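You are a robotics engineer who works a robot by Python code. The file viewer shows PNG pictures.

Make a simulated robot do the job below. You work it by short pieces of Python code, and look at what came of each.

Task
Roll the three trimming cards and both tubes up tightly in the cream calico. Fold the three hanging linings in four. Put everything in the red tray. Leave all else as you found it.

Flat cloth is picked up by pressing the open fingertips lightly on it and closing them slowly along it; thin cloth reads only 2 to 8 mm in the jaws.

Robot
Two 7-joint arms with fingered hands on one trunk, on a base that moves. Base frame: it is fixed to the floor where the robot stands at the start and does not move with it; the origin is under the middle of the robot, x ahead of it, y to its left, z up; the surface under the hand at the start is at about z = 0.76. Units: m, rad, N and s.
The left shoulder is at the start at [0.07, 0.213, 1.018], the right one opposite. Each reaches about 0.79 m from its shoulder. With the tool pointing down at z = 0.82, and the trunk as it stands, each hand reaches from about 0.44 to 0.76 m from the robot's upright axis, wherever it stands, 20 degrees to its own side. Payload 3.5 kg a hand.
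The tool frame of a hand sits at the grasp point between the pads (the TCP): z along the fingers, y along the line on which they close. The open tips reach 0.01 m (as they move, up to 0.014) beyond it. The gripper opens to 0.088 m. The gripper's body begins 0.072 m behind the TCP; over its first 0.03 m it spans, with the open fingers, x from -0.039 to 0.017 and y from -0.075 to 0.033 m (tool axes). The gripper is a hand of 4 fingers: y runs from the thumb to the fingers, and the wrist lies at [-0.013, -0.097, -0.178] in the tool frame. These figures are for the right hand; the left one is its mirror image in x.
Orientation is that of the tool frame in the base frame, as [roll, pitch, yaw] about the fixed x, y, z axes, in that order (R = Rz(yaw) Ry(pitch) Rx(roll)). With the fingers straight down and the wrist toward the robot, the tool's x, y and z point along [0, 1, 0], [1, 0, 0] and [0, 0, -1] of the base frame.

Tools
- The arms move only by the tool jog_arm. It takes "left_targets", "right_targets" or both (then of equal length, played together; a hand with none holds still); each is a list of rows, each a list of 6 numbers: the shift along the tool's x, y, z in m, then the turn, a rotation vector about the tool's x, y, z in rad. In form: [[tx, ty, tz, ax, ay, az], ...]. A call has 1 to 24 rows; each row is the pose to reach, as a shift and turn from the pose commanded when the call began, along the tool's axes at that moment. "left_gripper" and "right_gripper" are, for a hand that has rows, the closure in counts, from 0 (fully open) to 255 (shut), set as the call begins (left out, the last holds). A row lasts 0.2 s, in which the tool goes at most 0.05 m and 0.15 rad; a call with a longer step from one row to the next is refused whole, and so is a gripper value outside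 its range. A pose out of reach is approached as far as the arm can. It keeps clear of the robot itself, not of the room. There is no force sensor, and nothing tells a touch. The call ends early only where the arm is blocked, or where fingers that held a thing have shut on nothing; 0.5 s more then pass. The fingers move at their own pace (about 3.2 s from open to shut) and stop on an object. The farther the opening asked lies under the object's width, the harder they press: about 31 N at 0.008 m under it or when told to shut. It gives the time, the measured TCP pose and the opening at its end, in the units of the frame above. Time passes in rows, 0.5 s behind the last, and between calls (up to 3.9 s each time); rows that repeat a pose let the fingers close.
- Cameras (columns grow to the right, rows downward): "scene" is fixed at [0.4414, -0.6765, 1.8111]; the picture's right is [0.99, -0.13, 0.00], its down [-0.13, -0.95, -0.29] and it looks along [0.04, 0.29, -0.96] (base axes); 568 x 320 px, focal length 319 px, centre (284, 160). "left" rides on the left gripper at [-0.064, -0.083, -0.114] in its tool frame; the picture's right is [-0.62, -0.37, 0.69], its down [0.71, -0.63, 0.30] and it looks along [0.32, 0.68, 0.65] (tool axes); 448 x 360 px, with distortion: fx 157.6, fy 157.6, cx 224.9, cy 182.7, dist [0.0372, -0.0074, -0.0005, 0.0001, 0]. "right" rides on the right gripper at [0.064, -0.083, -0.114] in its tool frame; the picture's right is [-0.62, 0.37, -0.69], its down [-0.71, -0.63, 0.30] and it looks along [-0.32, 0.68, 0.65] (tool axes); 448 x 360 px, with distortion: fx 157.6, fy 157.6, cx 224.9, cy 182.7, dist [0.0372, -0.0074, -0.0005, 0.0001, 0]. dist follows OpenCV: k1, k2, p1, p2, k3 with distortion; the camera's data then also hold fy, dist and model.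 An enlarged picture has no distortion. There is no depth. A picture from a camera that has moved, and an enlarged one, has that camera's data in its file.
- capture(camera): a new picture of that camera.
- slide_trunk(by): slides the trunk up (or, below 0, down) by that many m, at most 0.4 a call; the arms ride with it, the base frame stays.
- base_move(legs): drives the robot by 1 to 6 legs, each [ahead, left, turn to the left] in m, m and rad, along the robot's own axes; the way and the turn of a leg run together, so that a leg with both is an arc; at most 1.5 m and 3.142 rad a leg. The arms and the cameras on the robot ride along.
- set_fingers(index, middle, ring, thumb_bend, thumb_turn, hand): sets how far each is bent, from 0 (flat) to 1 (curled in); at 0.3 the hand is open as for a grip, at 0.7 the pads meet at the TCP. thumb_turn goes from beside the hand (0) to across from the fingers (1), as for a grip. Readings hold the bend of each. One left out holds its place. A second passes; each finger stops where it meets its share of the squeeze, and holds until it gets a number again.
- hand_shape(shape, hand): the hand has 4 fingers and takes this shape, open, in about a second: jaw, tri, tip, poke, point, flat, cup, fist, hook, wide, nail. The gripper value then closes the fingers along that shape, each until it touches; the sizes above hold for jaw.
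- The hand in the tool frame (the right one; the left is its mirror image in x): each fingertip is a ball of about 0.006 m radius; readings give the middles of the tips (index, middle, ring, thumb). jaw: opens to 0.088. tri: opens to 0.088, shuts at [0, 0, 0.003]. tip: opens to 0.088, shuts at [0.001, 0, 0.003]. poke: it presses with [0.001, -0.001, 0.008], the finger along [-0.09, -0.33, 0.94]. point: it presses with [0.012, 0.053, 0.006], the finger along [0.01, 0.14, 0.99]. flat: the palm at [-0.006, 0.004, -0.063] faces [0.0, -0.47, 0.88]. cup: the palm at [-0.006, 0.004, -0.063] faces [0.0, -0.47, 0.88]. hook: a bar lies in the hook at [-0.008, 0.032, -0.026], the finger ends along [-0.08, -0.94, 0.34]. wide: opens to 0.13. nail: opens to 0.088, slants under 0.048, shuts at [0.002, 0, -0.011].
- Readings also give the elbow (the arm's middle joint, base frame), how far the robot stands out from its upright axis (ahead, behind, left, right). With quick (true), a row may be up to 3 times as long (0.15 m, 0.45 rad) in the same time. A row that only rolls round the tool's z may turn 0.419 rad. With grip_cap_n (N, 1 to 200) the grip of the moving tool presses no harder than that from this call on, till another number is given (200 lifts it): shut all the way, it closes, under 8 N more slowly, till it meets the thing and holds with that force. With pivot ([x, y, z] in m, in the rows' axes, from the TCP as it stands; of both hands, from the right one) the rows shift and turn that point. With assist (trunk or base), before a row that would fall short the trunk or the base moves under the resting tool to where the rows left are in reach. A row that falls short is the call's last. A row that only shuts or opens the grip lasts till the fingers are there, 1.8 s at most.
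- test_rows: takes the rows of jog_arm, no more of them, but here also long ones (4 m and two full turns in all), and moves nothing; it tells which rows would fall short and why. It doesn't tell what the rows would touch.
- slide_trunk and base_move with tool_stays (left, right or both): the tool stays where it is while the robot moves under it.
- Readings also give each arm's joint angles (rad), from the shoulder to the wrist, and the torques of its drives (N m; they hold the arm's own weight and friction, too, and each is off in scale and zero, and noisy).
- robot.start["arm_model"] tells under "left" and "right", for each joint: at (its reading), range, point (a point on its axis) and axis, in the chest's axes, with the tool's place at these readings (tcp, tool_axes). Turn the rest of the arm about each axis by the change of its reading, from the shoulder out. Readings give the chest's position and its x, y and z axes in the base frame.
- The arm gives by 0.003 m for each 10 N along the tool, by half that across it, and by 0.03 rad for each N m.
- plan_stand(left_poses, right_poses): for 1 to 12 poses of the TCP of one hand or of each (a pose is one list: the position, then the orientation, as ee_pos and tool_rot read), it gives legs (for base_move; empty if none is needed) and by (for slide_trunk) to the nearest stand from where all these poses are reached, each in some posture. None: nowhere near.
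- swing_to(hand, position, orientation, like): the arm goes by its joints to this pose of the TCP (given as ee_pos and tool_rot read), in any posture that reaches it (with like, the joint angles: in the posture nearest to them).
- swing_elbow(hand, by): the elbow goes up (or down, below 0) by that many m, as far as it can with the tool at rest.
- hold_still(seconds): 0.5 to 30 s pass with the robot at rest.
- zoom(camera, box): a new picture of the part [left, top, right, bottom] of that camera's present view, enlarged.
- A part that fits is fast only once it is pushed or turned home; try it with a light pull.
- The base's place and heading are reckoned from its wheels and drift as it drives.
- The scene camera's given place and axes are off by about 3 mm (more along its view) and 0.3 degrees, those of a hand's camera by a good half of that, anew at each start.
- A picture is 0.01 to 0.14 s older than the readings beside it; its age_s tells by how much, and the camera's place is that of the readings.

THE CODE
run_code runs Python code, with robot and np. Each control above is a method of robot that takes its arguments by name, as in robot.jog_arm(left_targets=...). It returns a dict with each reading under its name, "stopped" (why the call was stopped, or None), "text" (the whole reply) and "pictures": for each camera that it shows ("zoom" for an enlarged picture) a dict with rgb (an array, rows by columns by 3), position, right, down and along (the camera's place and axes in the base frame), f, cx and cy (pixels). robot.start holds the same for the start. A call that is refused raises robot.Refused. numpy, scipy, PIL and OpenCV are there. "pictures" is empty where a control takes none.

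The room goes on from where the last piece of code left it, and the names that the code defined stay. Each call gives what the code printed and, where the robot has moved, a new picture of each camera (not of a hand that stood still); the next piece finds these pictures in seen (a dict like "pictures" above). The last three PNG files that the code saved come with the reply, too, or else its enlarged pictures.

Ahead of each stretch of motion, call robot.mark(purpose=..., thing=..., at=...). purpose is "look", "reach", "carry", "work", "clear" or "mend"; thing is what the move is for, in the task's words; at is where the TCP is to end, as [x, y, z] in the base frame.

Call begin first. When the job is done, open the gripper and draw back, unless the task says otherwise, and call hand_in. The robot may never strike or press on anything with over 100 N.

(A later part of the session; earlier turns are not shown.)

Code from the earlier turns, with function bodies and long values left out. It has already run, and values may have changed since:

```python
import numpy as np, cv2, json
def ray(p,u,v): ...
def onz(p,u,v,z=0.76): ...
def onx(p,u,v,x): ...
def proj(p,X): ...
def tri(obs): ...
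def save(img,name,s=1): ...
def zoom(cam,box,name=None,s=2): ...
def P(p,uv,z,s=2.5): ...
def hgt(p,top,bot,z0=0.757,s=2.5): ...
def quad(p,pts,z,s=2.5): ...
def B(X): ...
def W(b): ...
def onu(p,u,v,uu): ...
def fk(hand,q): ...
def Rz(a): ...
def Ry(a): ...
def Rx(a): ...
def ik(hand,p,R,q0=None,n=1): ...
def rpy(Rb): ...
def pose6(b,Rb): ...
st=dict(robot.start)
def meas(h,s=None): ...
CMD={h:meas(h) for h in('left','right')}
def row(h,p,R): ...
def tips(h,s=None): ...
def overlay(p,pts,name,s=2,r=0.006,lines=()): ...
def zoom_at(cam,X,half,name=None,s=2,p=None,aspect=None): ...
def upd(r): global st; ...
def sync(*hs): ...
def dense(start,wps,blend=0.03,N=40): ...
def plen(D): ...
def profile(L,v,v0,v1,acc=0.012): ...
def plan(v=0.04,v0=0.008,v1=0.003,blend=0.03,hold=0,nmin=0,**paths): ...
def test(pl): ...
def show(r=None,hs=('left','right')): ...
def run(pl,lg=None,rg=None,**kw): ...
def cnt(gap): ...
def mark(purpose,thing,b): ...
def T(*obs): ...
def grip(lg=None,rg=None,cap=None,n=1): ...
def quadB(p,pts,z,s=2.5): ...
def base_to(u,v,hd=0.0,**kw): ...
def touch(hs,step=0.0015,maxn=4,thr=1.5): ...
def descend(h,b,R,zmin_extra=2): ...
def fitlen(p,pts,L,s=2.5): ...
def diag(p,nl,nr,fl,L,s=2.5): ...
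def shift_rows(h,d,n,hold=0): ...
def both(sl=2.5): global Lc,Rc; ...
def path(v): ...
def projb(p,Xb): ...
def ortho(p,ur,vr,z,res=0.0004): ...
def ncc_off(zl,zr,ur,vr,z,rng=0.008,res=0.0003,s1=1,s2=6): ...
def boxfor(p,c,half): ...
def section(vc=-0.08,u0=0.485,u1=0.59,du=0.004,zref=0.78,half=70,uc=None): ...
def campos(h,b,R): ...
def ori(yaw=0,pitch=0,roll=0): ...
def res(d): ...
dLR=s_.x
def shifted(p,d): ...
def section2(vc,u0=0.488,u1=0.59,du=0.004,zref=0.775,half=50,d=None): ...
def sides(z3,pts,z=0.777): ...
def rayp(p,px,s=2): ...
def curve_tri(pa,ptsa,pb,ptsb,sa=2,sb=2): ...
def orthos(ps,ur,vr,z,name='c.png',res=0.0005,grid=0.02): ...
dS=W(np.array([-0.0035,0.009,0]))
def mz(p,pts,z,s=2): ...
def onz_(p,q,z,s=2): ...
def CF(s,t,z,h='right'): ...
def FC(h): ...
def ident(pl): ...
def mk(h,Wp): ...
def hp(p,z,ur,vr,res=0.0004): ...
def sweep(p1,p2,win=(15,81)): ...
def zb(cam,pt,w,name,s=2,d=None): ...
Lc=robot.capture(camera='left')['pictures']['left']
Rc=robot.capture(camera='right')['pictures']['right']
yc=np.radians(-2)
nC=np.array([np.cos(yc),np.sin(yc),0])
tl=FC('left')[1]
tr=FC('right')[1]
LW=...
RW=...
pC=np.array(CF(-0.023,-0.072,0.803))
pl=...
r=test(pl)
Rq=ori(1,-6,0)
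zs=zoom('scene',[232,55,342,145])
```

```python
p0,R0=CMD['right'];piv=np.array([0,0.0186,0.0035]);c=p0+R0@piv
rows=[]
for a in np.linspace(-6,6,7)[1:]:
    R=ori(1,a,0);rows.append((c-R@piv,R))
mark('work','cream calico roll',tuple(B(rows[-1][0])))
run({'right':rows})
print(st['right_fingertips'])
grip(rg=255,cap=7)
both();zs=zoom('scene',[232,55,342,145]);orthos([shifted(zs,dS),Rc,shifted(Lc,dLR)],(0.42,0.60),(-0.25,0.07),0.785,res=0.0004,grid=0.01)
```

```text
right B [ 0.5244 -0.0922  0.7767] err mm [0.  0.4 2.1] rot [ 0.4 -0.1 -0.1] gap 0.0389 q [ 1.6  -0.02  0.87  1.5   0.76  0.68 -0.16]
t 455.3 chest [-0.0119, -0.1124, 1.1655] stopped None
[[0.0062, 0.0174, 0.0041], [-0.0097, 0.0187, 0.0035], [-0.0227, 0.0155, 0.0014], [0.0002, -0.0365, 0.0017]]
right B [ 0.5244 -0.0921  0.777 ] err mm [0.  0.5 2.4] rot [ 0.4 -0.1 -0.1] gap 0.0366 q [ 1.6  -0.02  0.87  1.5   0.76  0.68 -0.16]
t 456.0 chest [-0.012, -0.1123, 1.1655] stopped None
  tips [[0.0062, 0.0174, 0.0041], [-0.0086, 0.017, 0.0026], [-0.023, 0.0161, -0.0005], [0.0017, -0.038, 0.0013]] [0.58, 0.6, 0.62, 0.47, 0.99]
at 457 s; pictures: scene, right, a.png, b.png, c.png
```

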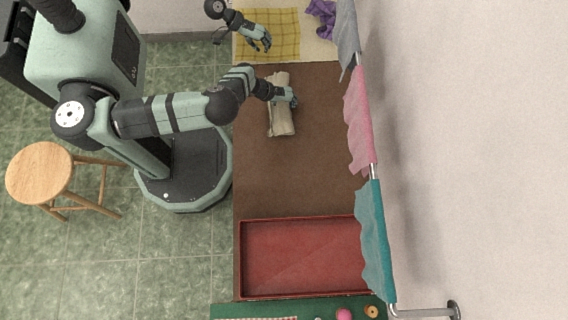

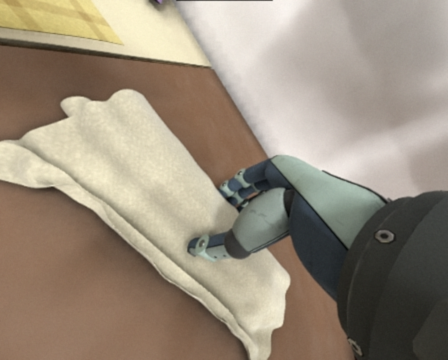

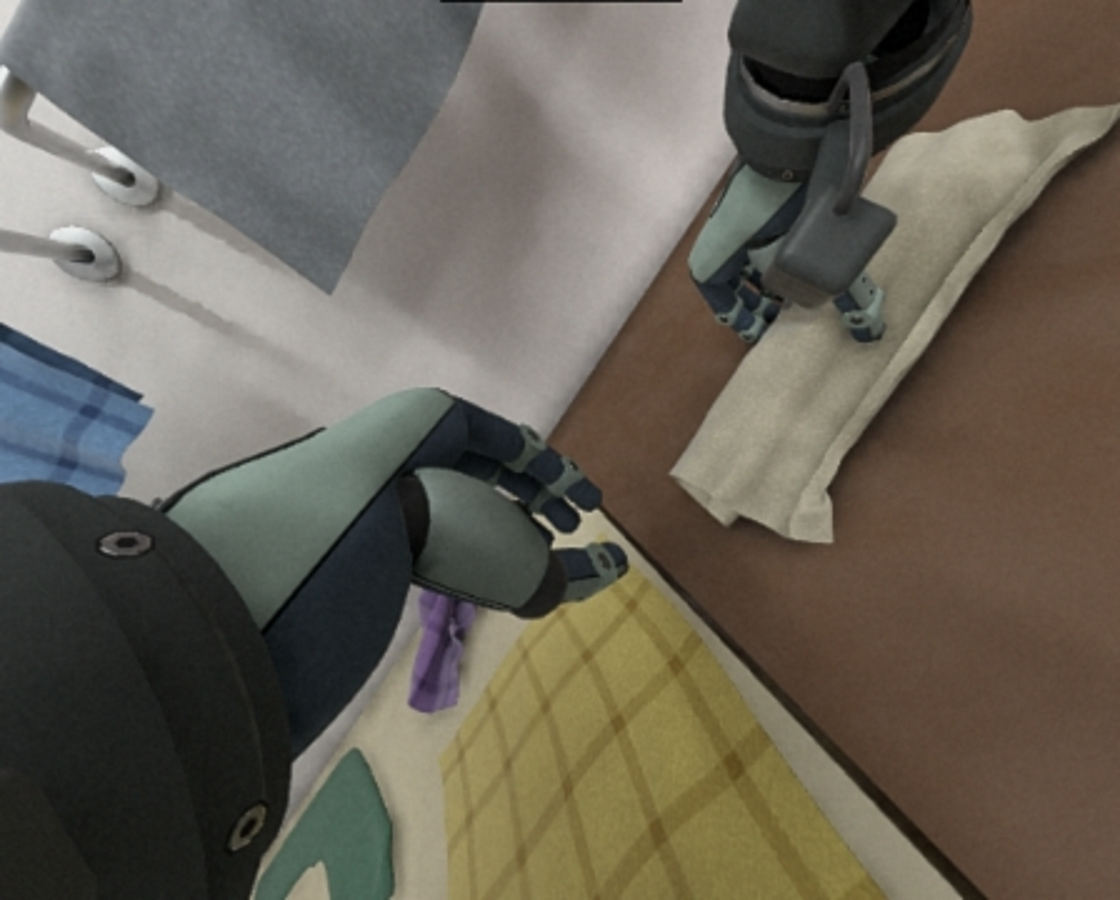

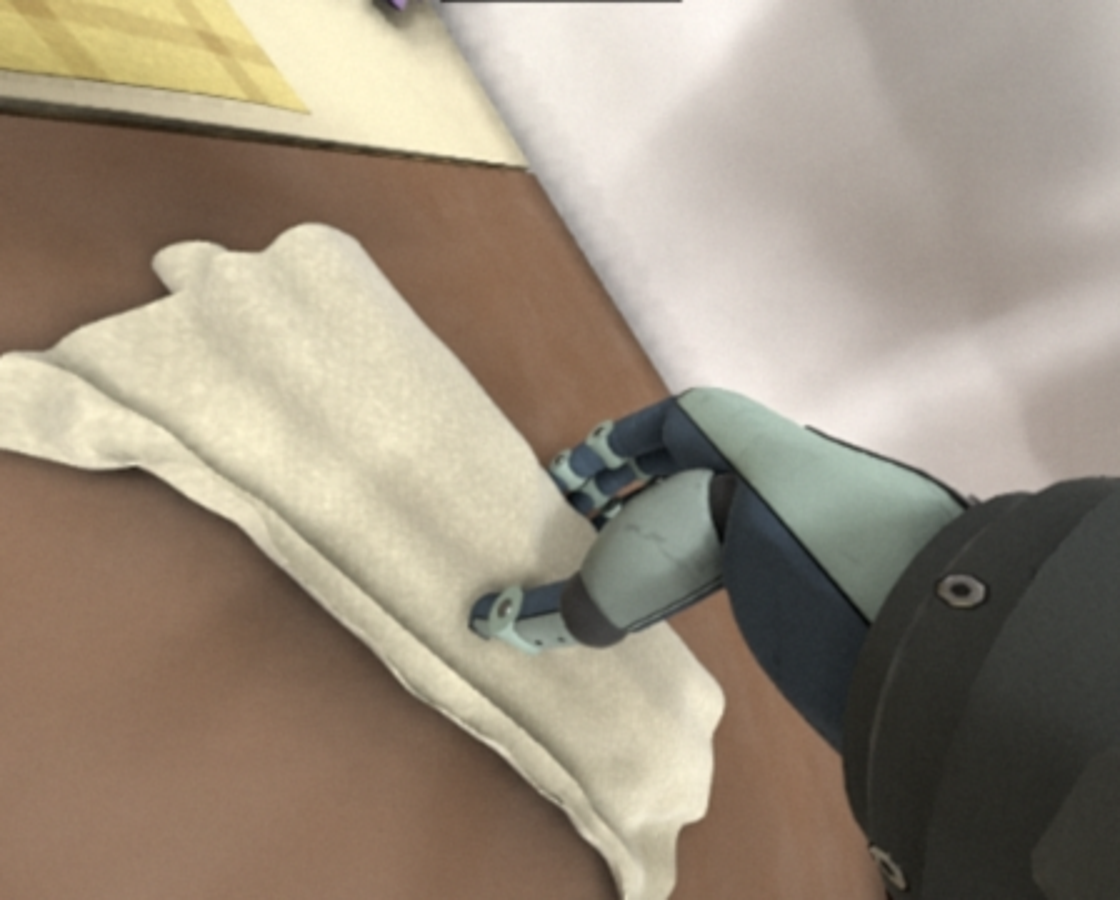

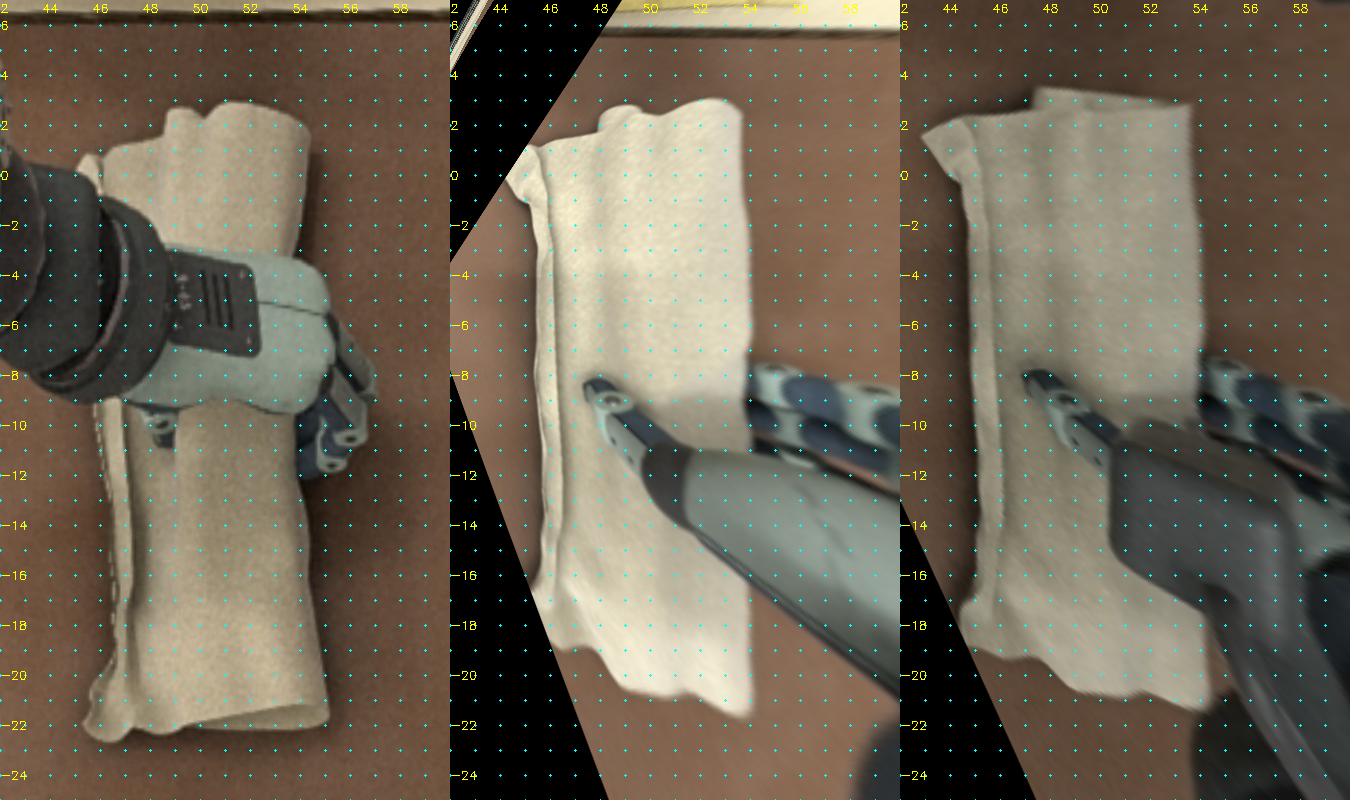

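```python
mark('carry','cream calico roll',(0.52,-0.12,0.85))
p=B(CMD['right'][0])
run(plan(v=0.015,v0=0.004,v1=0.006,right=[((p[0],p[1],0.81),ori(1,3,0),0.015),((p[0],p[1]-0.02,0.85),ori(1,0,0))]))
print(st['right_fingertips'])
both();zs=zoom('scene',[232,55,342,145],'c.png',2)
```

```text
right B [ 0.5252 -0.1132  0.8501] err mm [ 0.8 -0.5  0.1] rot [ 0.1 -0.2 -0.1] gap 0.0371 q [ 1.75  0.07  1.04  1.61  1.01  0.49 -0.06]
t 458.7 chest [-0.0112, -0.1125, 1.1657] stopped None
[[0.0053, 0.0164, 0.0039], [-0.0092, 0.0162, 0.0033], [-0.0234, 0.0142, -0.0003], [-0.0001, -0.0371, 0.0024]]
at 459 s; pictures: scene, right, a.png, b.png, c.png
```

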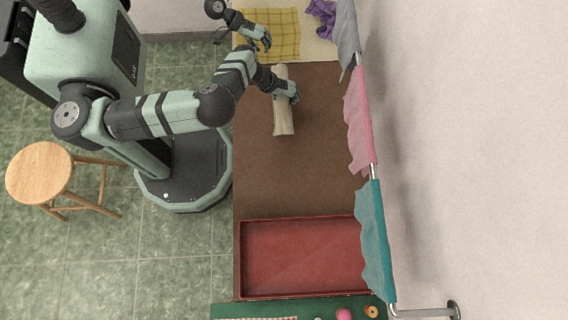

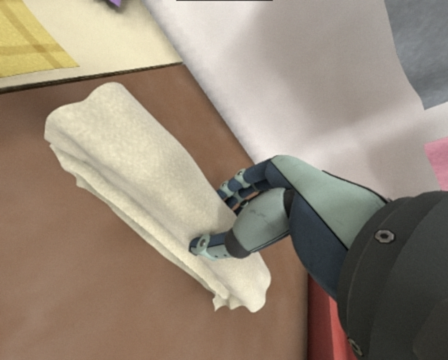

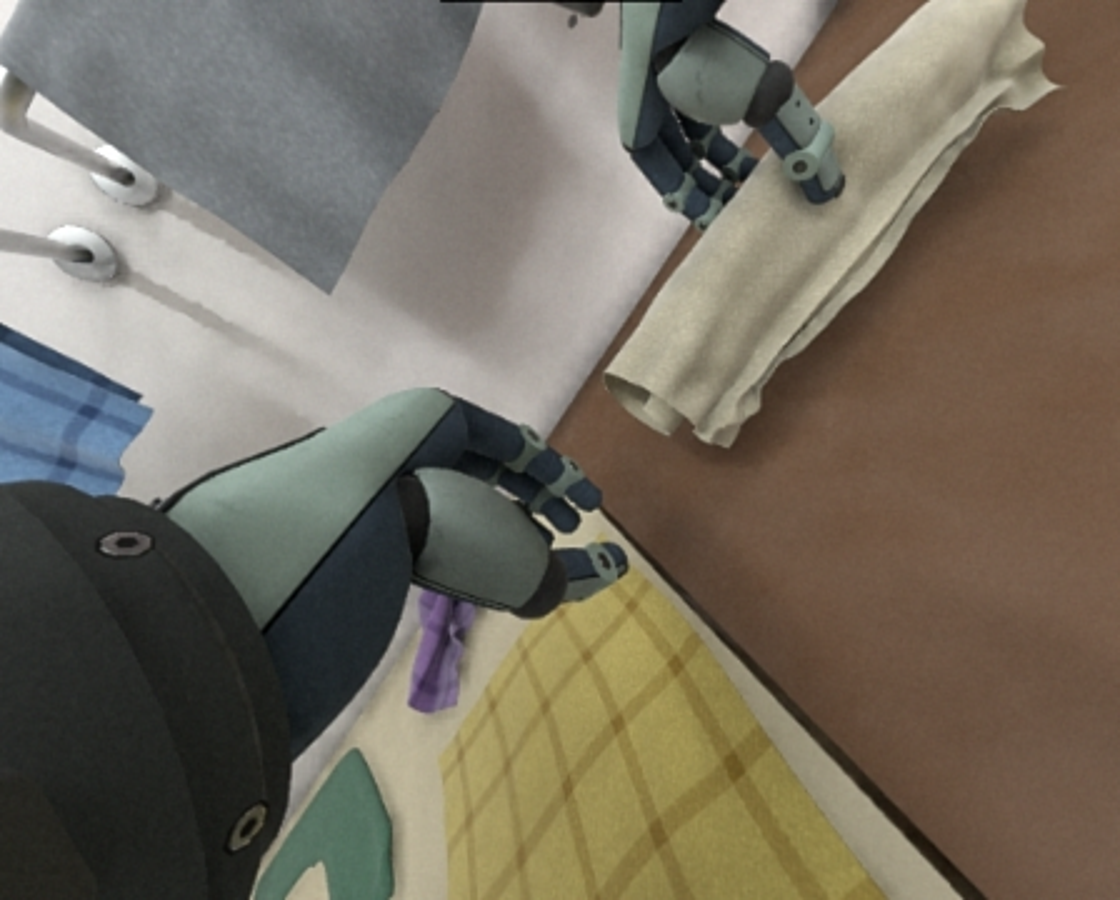

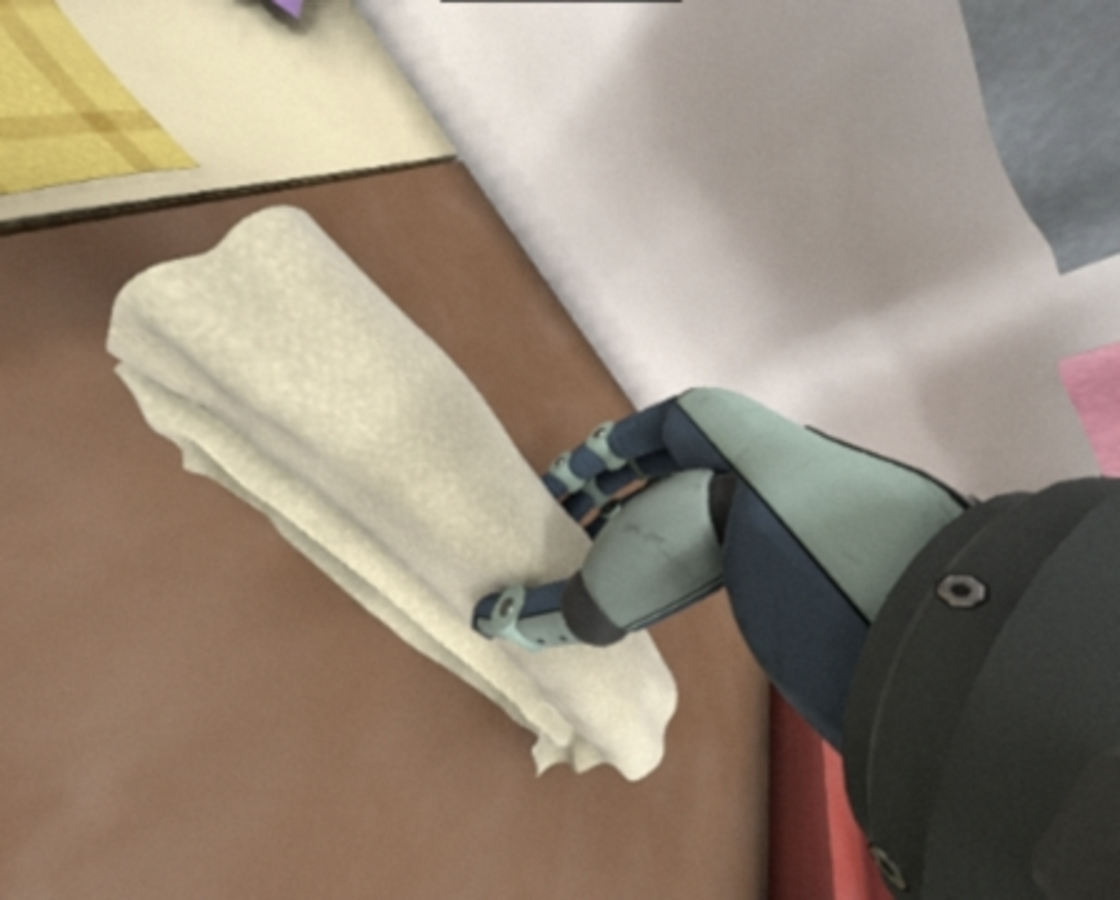

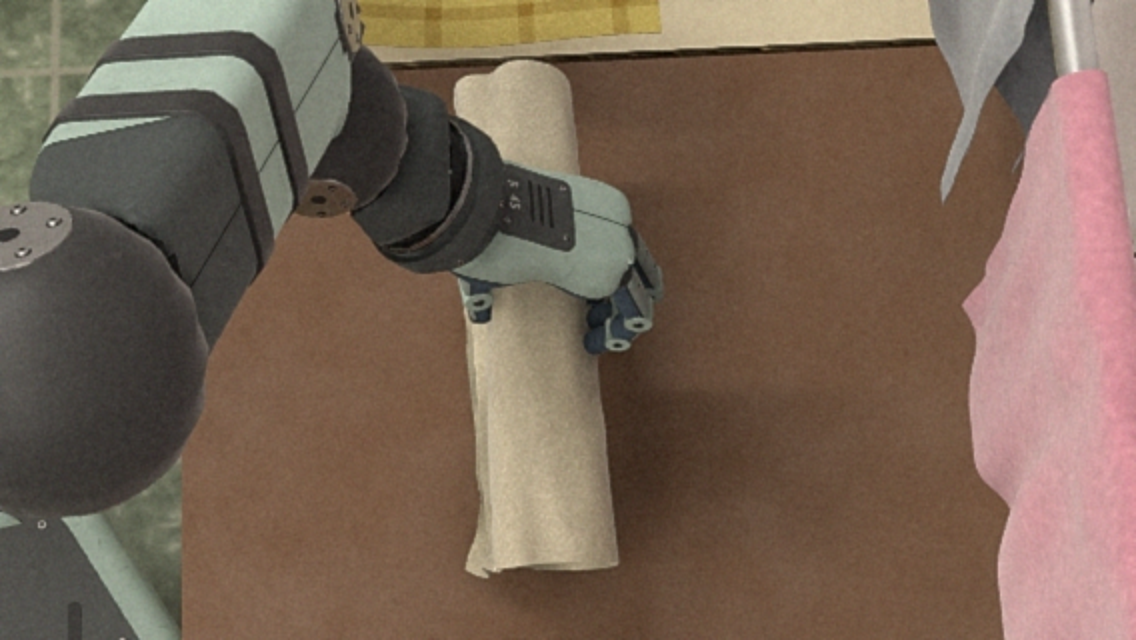

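```python
zA=zoom('left',[225,110,325,190],'a.png',2)
zA2=zoom('left',[280,20,400,116],'b.png',2)
zB=zoom('right',[30,110,230,310],'c.png',2)
print([B(t).round(4) for t in tips('right')])
```

```text
[array([ 0.5415, -0.1076,  0.8463]), array([ 0.5415, -0.1221,  0.8468]), array([ 0.5397, -0.1363,  0.8504]), array([ 0.4881, -0.1138,  0.8476])]
at 459 s; pictures: a.png, b.png, c.png
```

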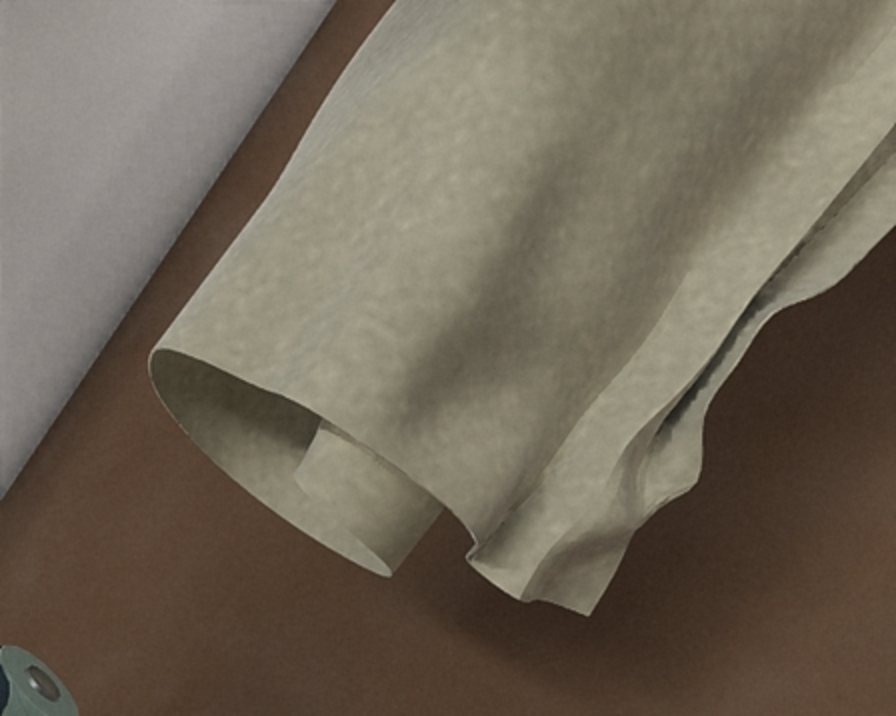

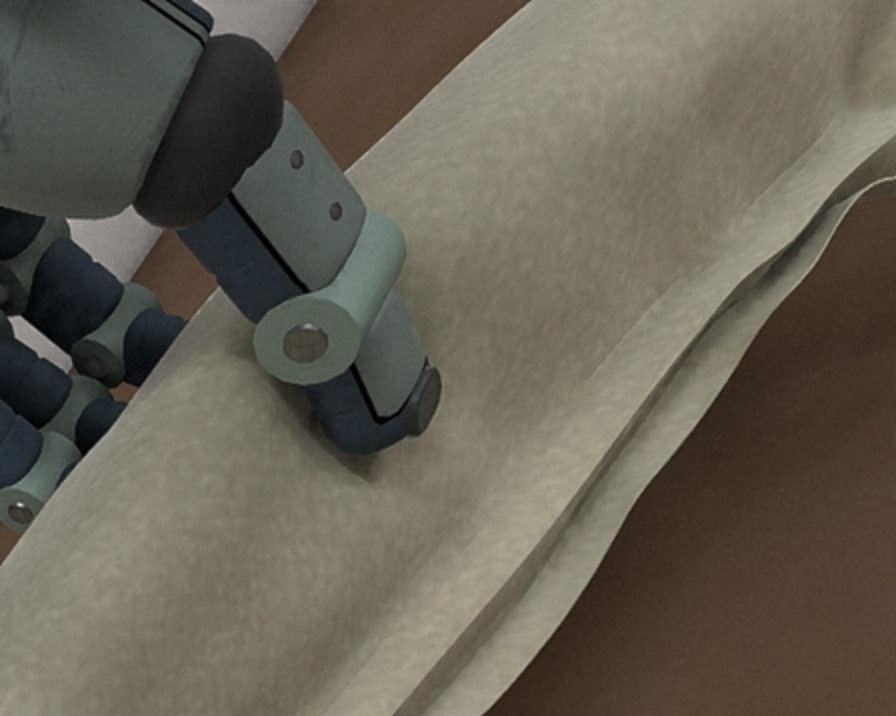

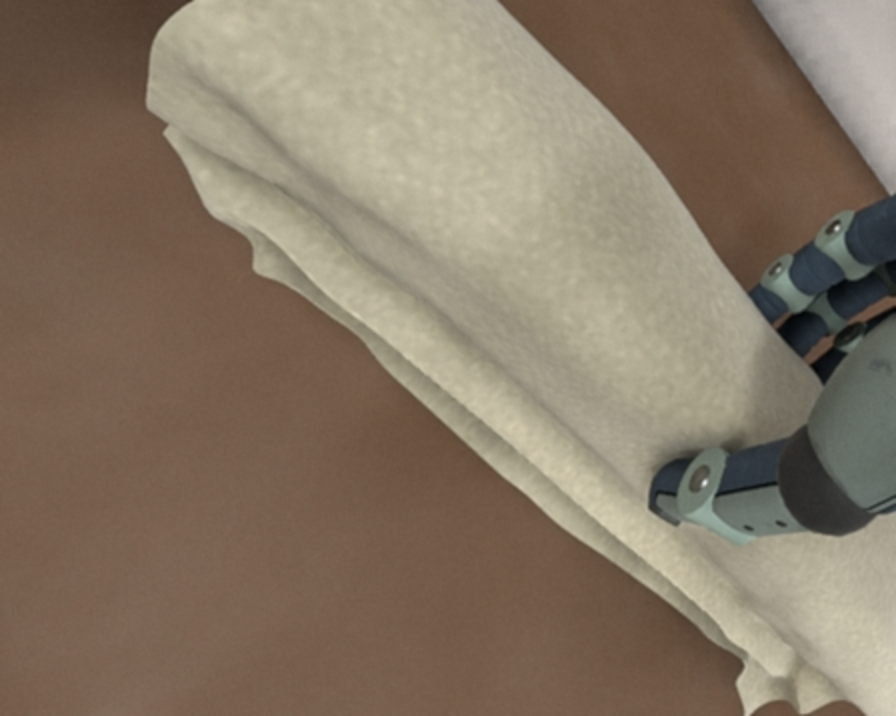

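```python
sA=shifted(zA2,dLR)
print('edge');curve_tri(sA,[(490,710),(600,560),(660,470),(760,330)],zB,[(258,272),(370,355),(480,455),(560,525),(650,585),(740,660)])
print('valley');curve_tri(sA,[(340,705),(590,380),(740,215)],zB,[(250,175),(400,285),(560,425),(640,495),(760,600),(800,660)])
zT=zoom('scene',[225,200,405,310]);orthos([shifted(zT,dS)],(0.32,0.80),(-0.78,-0.47),0.80,res=0.0005,grid=0.02)
for wp in [[((0.483,-0.266,0.875),ori(90,10,0))],[((0.483,-0.266,0.875),ori(90,10,0)),((0.483,-0.33,0.78),ori(90,25,0))],[((0.483,-0.266,0.875),ori(90,10,0)),((0.483,-0.35,0.78),ori(90,-30,0))]]:
    pl=plan(right=wp);print(test(pl)['text'][:300])
am=robot.start['arm_model']['right'];print([ (j['range']) for j in am['joints']] if 'joints' in am else am.keys())
```

```text
edge
(490, 710) [ 0.481 -0.095  0.8  ] 0.0 [514. 485.]
(600, 560) [ 0.481 -0.123  0.8  ] 0.1 [589. 545.]
(660, 470) [ 0.483 -0.14   0.799] 0.0 [633. 574.]
(760, 330) [ 0.483 -0.165  0.799] 0.0 [690. 619.]
valley
(340, 705) [ 0.495 -0.087  0.814] 0.1 [548. 414.]
(590, 380) [ 0.497 -0.152  0.809] 0.2 [703. 550.]
(740, 215) [ 0.498 -0.189  0.802] 0.1 [766. 609.]
16 rows: every row is in reach
every row is in reach
right fingertips at the last pose, as now bent (base frame): [[0.455, -0.29, 0.874], [0.47, -0.291, 0.875], [0.482, -0.296, 0.877], [0.455, -0.343, 0.866]]
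18 rows: every row is in reach
every row is in reach
right fingertips at the last pose, as now bent (base frame): [[0.449, -0.354, 0.783], [0.464, -0.355, 0.784], [0.477, -0.36, 0.786], [0.45, -0.403, 0.762]]
21 rows: every row is in reach
every row is in reach
right fingertips at the last pose, as now bent (base frame): [[0.447, -0.379, 0.768], [0.462, -0.379, 0.769], [0.475, -0.381, 0.773], [0.448, -0.424, 0.796]]
dict_keys(['at', 'range', 'point', 'axis', 'slides', 'tcp', 'tool_axes'])
at 459 s; pictures: scene, c.png
```

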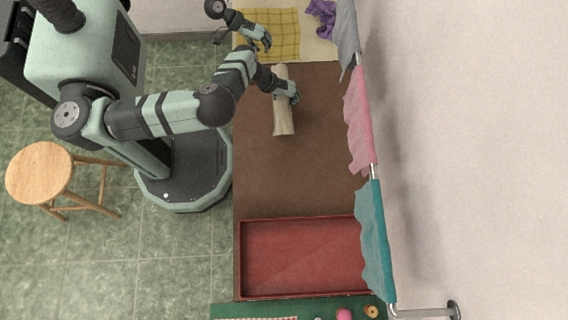

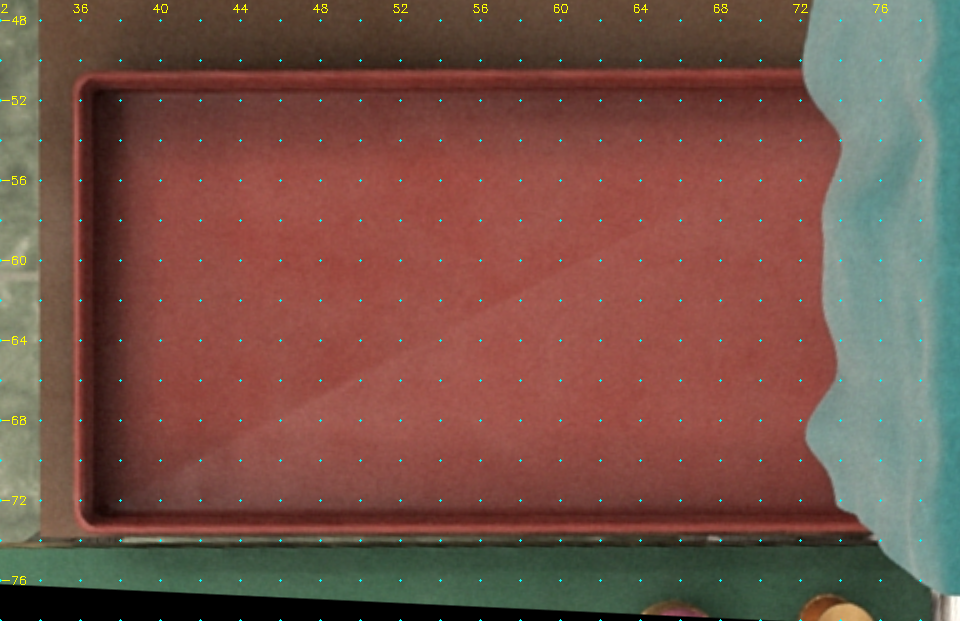

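```python
import inspect
r=robot.capture(camera='scene')
from PIL import Image
Image.fromarray(r['pictures']['scene']['rgb']).resize((1704,960),Image.LANCZOS).save('s.png')
print(r['text'][:3000])
```

```text
taken
at 459 s; pictures: s.png
```

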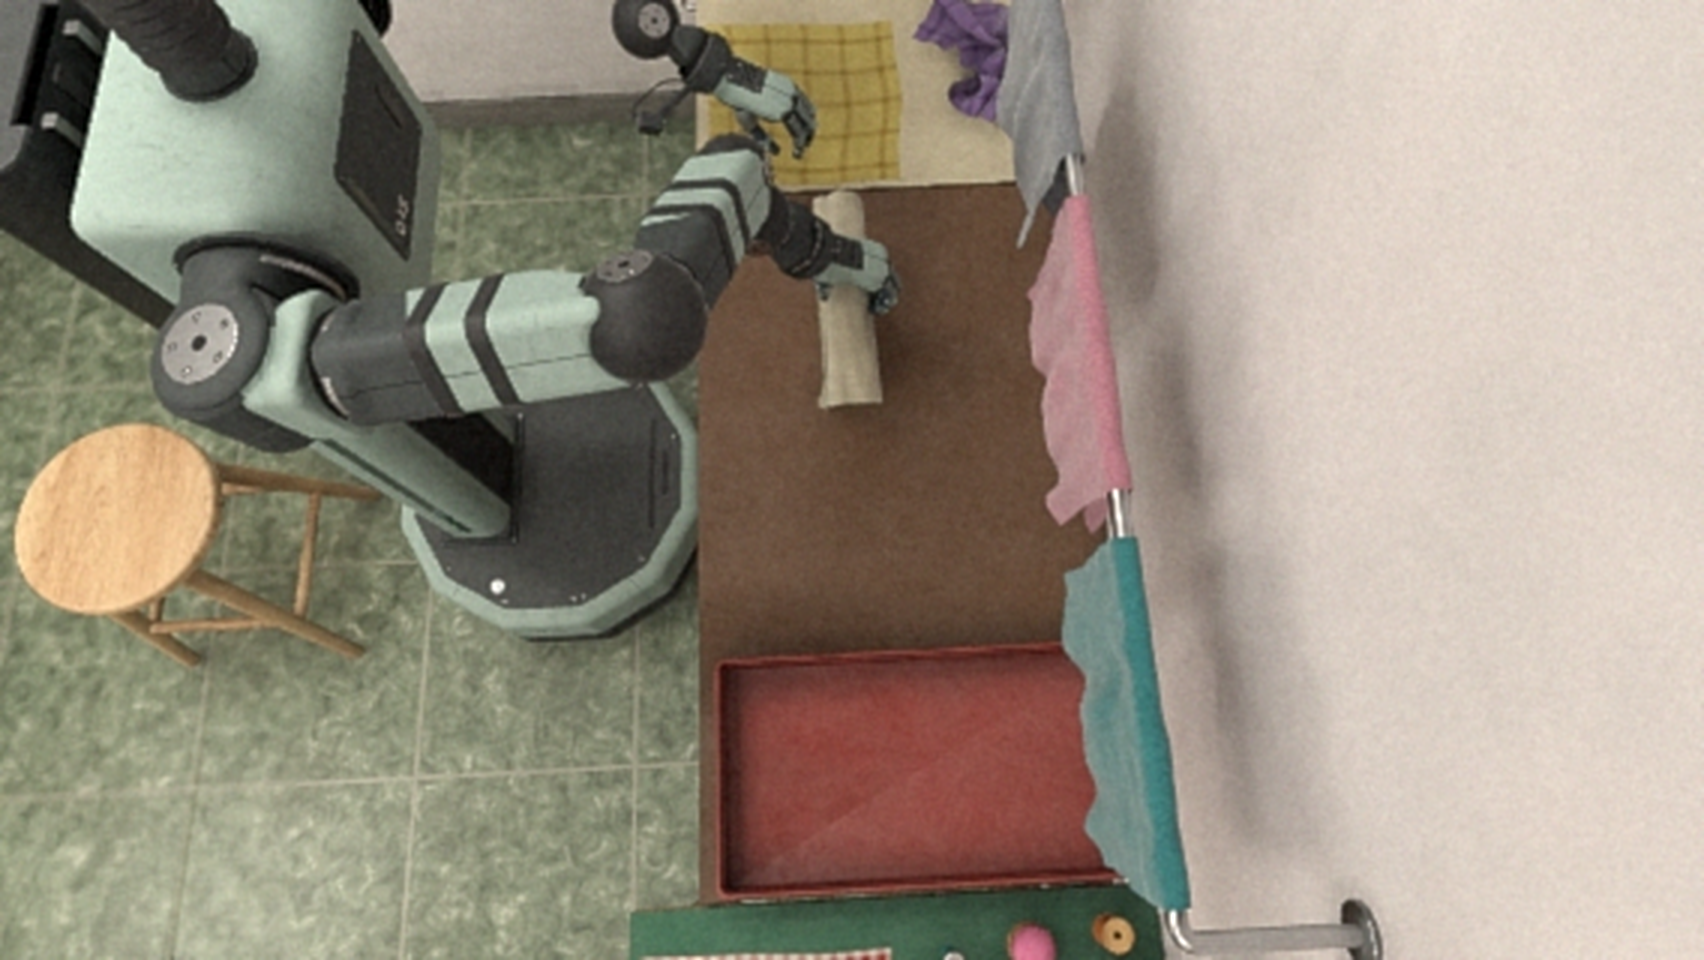

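```python
seen_scene=r['pictures']['scene']
def onz(p,x,y,z,s=1):
    d=np.array(p['along'])+np.array(p['right'])*(x/s-p['cx'])/p['f']+np.array(p['down'])*(y/s-p['cy'])/p['f']
    c=np.array(p['position']);return B(c+d*(z-c[2])/d[2]).round(3)
for q in [(380,495),(360,655),(195,663)]: print('foot',onz(seen_scene,*q,0,3))
for q in [(218,510),(150,428),(130,610)]: print('seat',onz(seen_scene,*q,0.45,3),onz(seen_scene,*q,0.6,3))
print({k:v for k,v in st.items() if 'stand' in k or 'robot' in k or 'chest' in k})
print(st.keys())
```

```text
foot [-0.406 -0.066  0.   ]
foot [-0.413 -0.378  0.   ]
foot [-0.719 -0.379  0.   ]
seat [-0.417 -0.22   0.45 ] [-0.317 -0.266  0.6  ]
seat [-0.539 -0.085  0.45 ] [-0.425 -0.146  0.6  ]
seat [-0.521 -0.363  0.45 ] [-0.409 -0.393  0.6  ]
{'robot x, y, heading': [-0.0166, -0.1153, -0.084], 'stands out': [0.58, 0.26, 0.47, 0.28], 'chest position': [-0.0112, -0.1125, 1.1657], 'chest axes': [[0.9967, -0.0816, -0.0034], [0.0816, 0.9967, -0.001], [0.0035, 0.0007, 1.0]]}
dict_keys(['stopped', 'text', 'time_s', 'left_ee_pos', 'left_tool_rot', 'left_finger_gap', 'left_shape', 'left_bend', 'left_fingertips', 'left_joint angles', 'left_joint torques', 'left_elbow', 'right_ee_pos', 'right_tool_rot', 'right_finger_gap', 'right_shape', 'right_bend', 'right_fingertips', 'right_joint angles', 'right_joint torques', 'right_elbow', 'trunk travel left (down, up)', 'robot x, y, heading', 'stands out', 'chest position', 'chest axes', 'pictures', 'arm_model', "left joints allow a turn about the tool's z of", "right joints allow a turn about the tool's z of", 'stopped in row 1 (right hand)', 'stopped in row 4 (left hand)', 'stopped in row 4 (right hand)'])
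at 459 s; pictures: none, as the robot has not moved
```

```python
mark('carry','calico roll to the red tray',(0.52,-0.62,0.875))
pl=plan(v=0.025,v0=0.005,v1=0.004,right=[((0.483,-0.266,0.875),ori(90,10,0))])
r=test(pl)
if 'every row' in r['text']:
    run(pl)
    print(st['right_fingertips'],st['right_bend'])
    both()
    zs=zoom('scene',[205,80,345,190],'c.png')
```

```text
21 rows: every row is in reach
right B [ 0.4832 -0.2665  0.8747] err mm [ 0.2 -0.5 -0.3] rot [ 0.3 -0.1 -0. ] gap 0.0371 q [ 1.92  0.72  0.61  1.6   0.04 -0.68 -1.92]
t 464.1 chest [-0.0114, -0.1138, 1.1646] stopped None
[[0.0053, 0.0164, 0.0039], [-0.0092, 0.0162, 0.0033], [-0.0234, 0.0142, -0.0003], [-0.0001, -0.0371, 0.0024]] [0.6, 0.6, 0.63, 0.47, 1.0]
at 464 s; pictures: scene, right, a.png, b.png, c.png
```

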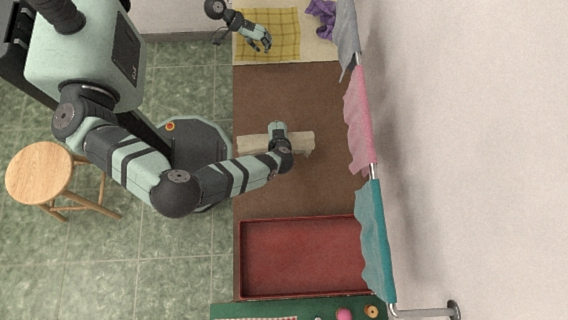

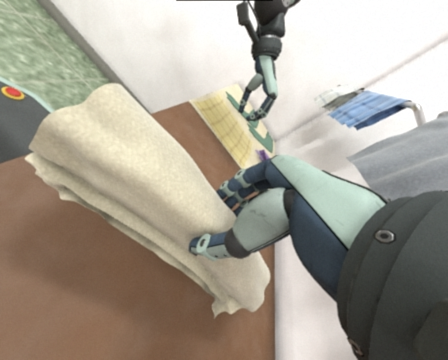

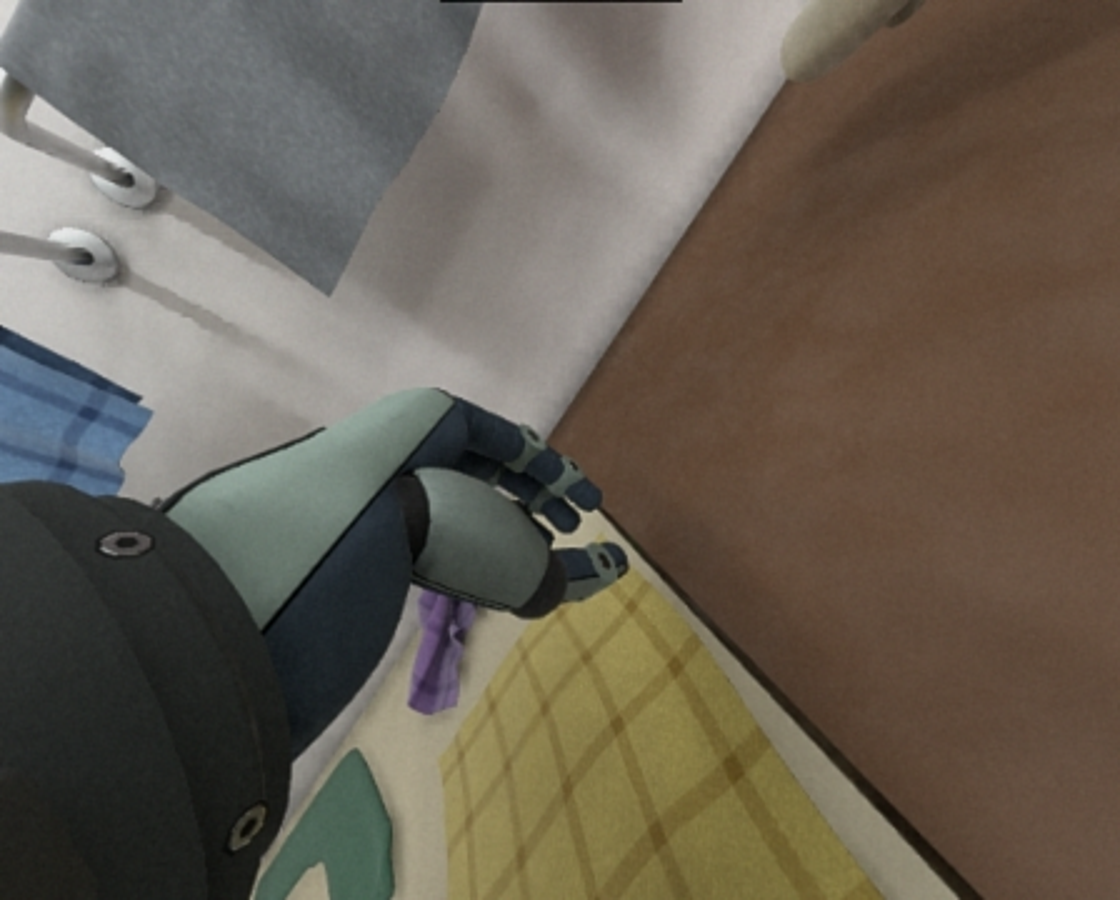

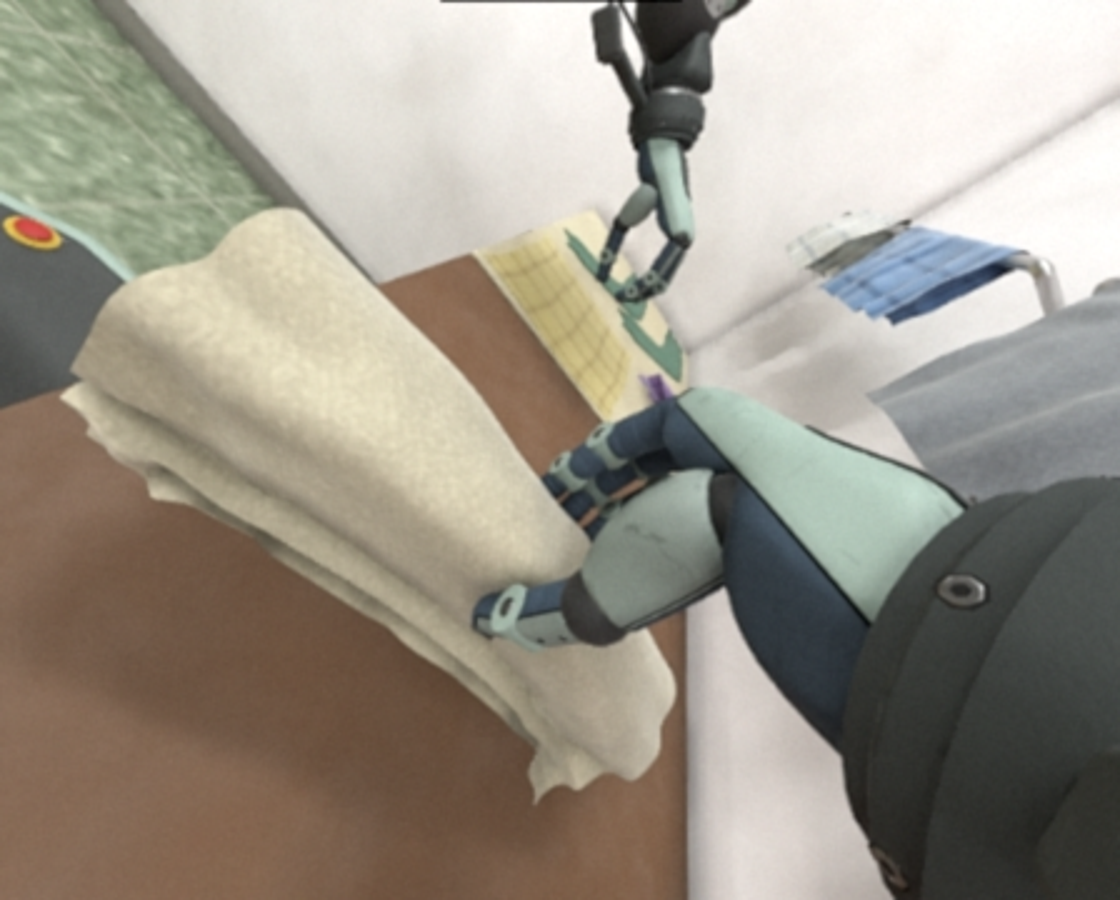

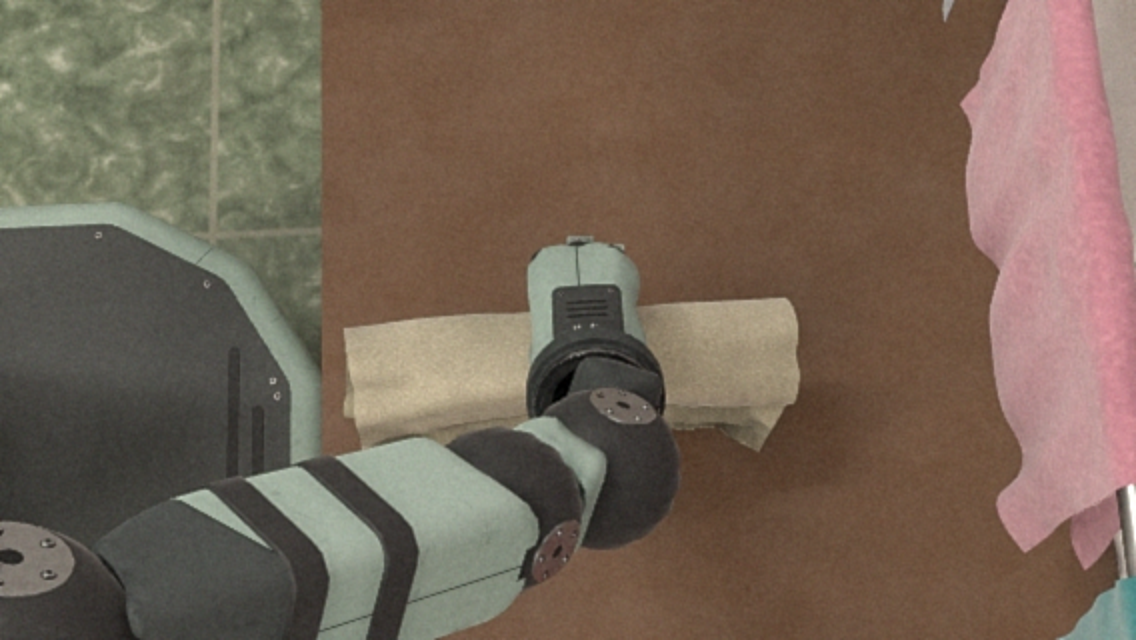

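```python
base_to(0.03,-0.47)
print(st['right_fingertips'],st['right_bend'])
both()
seen_scene=robot.capture(camera='scene')['pictures']['scene']
zs=zoom('scene',[225,200,405,310],'c.png')
```

```text
base [ 0.0307 -0.4695  0.    ] 0.20174607992724988
left B [ 0.4878 -0.2857  0.8703] err mm [0. 0. 0.] rot [0. 0. 0.] gap 0.0146 q [ 2.09  0.7   0.24  2.31 -0.25  0.87 -1.1 ]
right B [ 0.5205 -0.6214  0.8751] err mm [0. 0. 0.] rot [0. 0. 0.] gap 0.0371 q [ 1.92  0.71  0.61  1.61  0.05 -0.67 -1.92]
t 470.2 chest [-0.0037, -0.4696, 1.1644] stopped None
[[0.0053, 0.0164, 0.0039], [-0.0092, 0.0162, 0.0033], [-0.0234, 0.0142, -0.0003], [-0.0001, -0.0371, 0.0024]] [0.6, 0.6, 0.63, 0.47, 1.0]
at 470 s; pictures: scene, right, left, a.png, b.png, c.png
```

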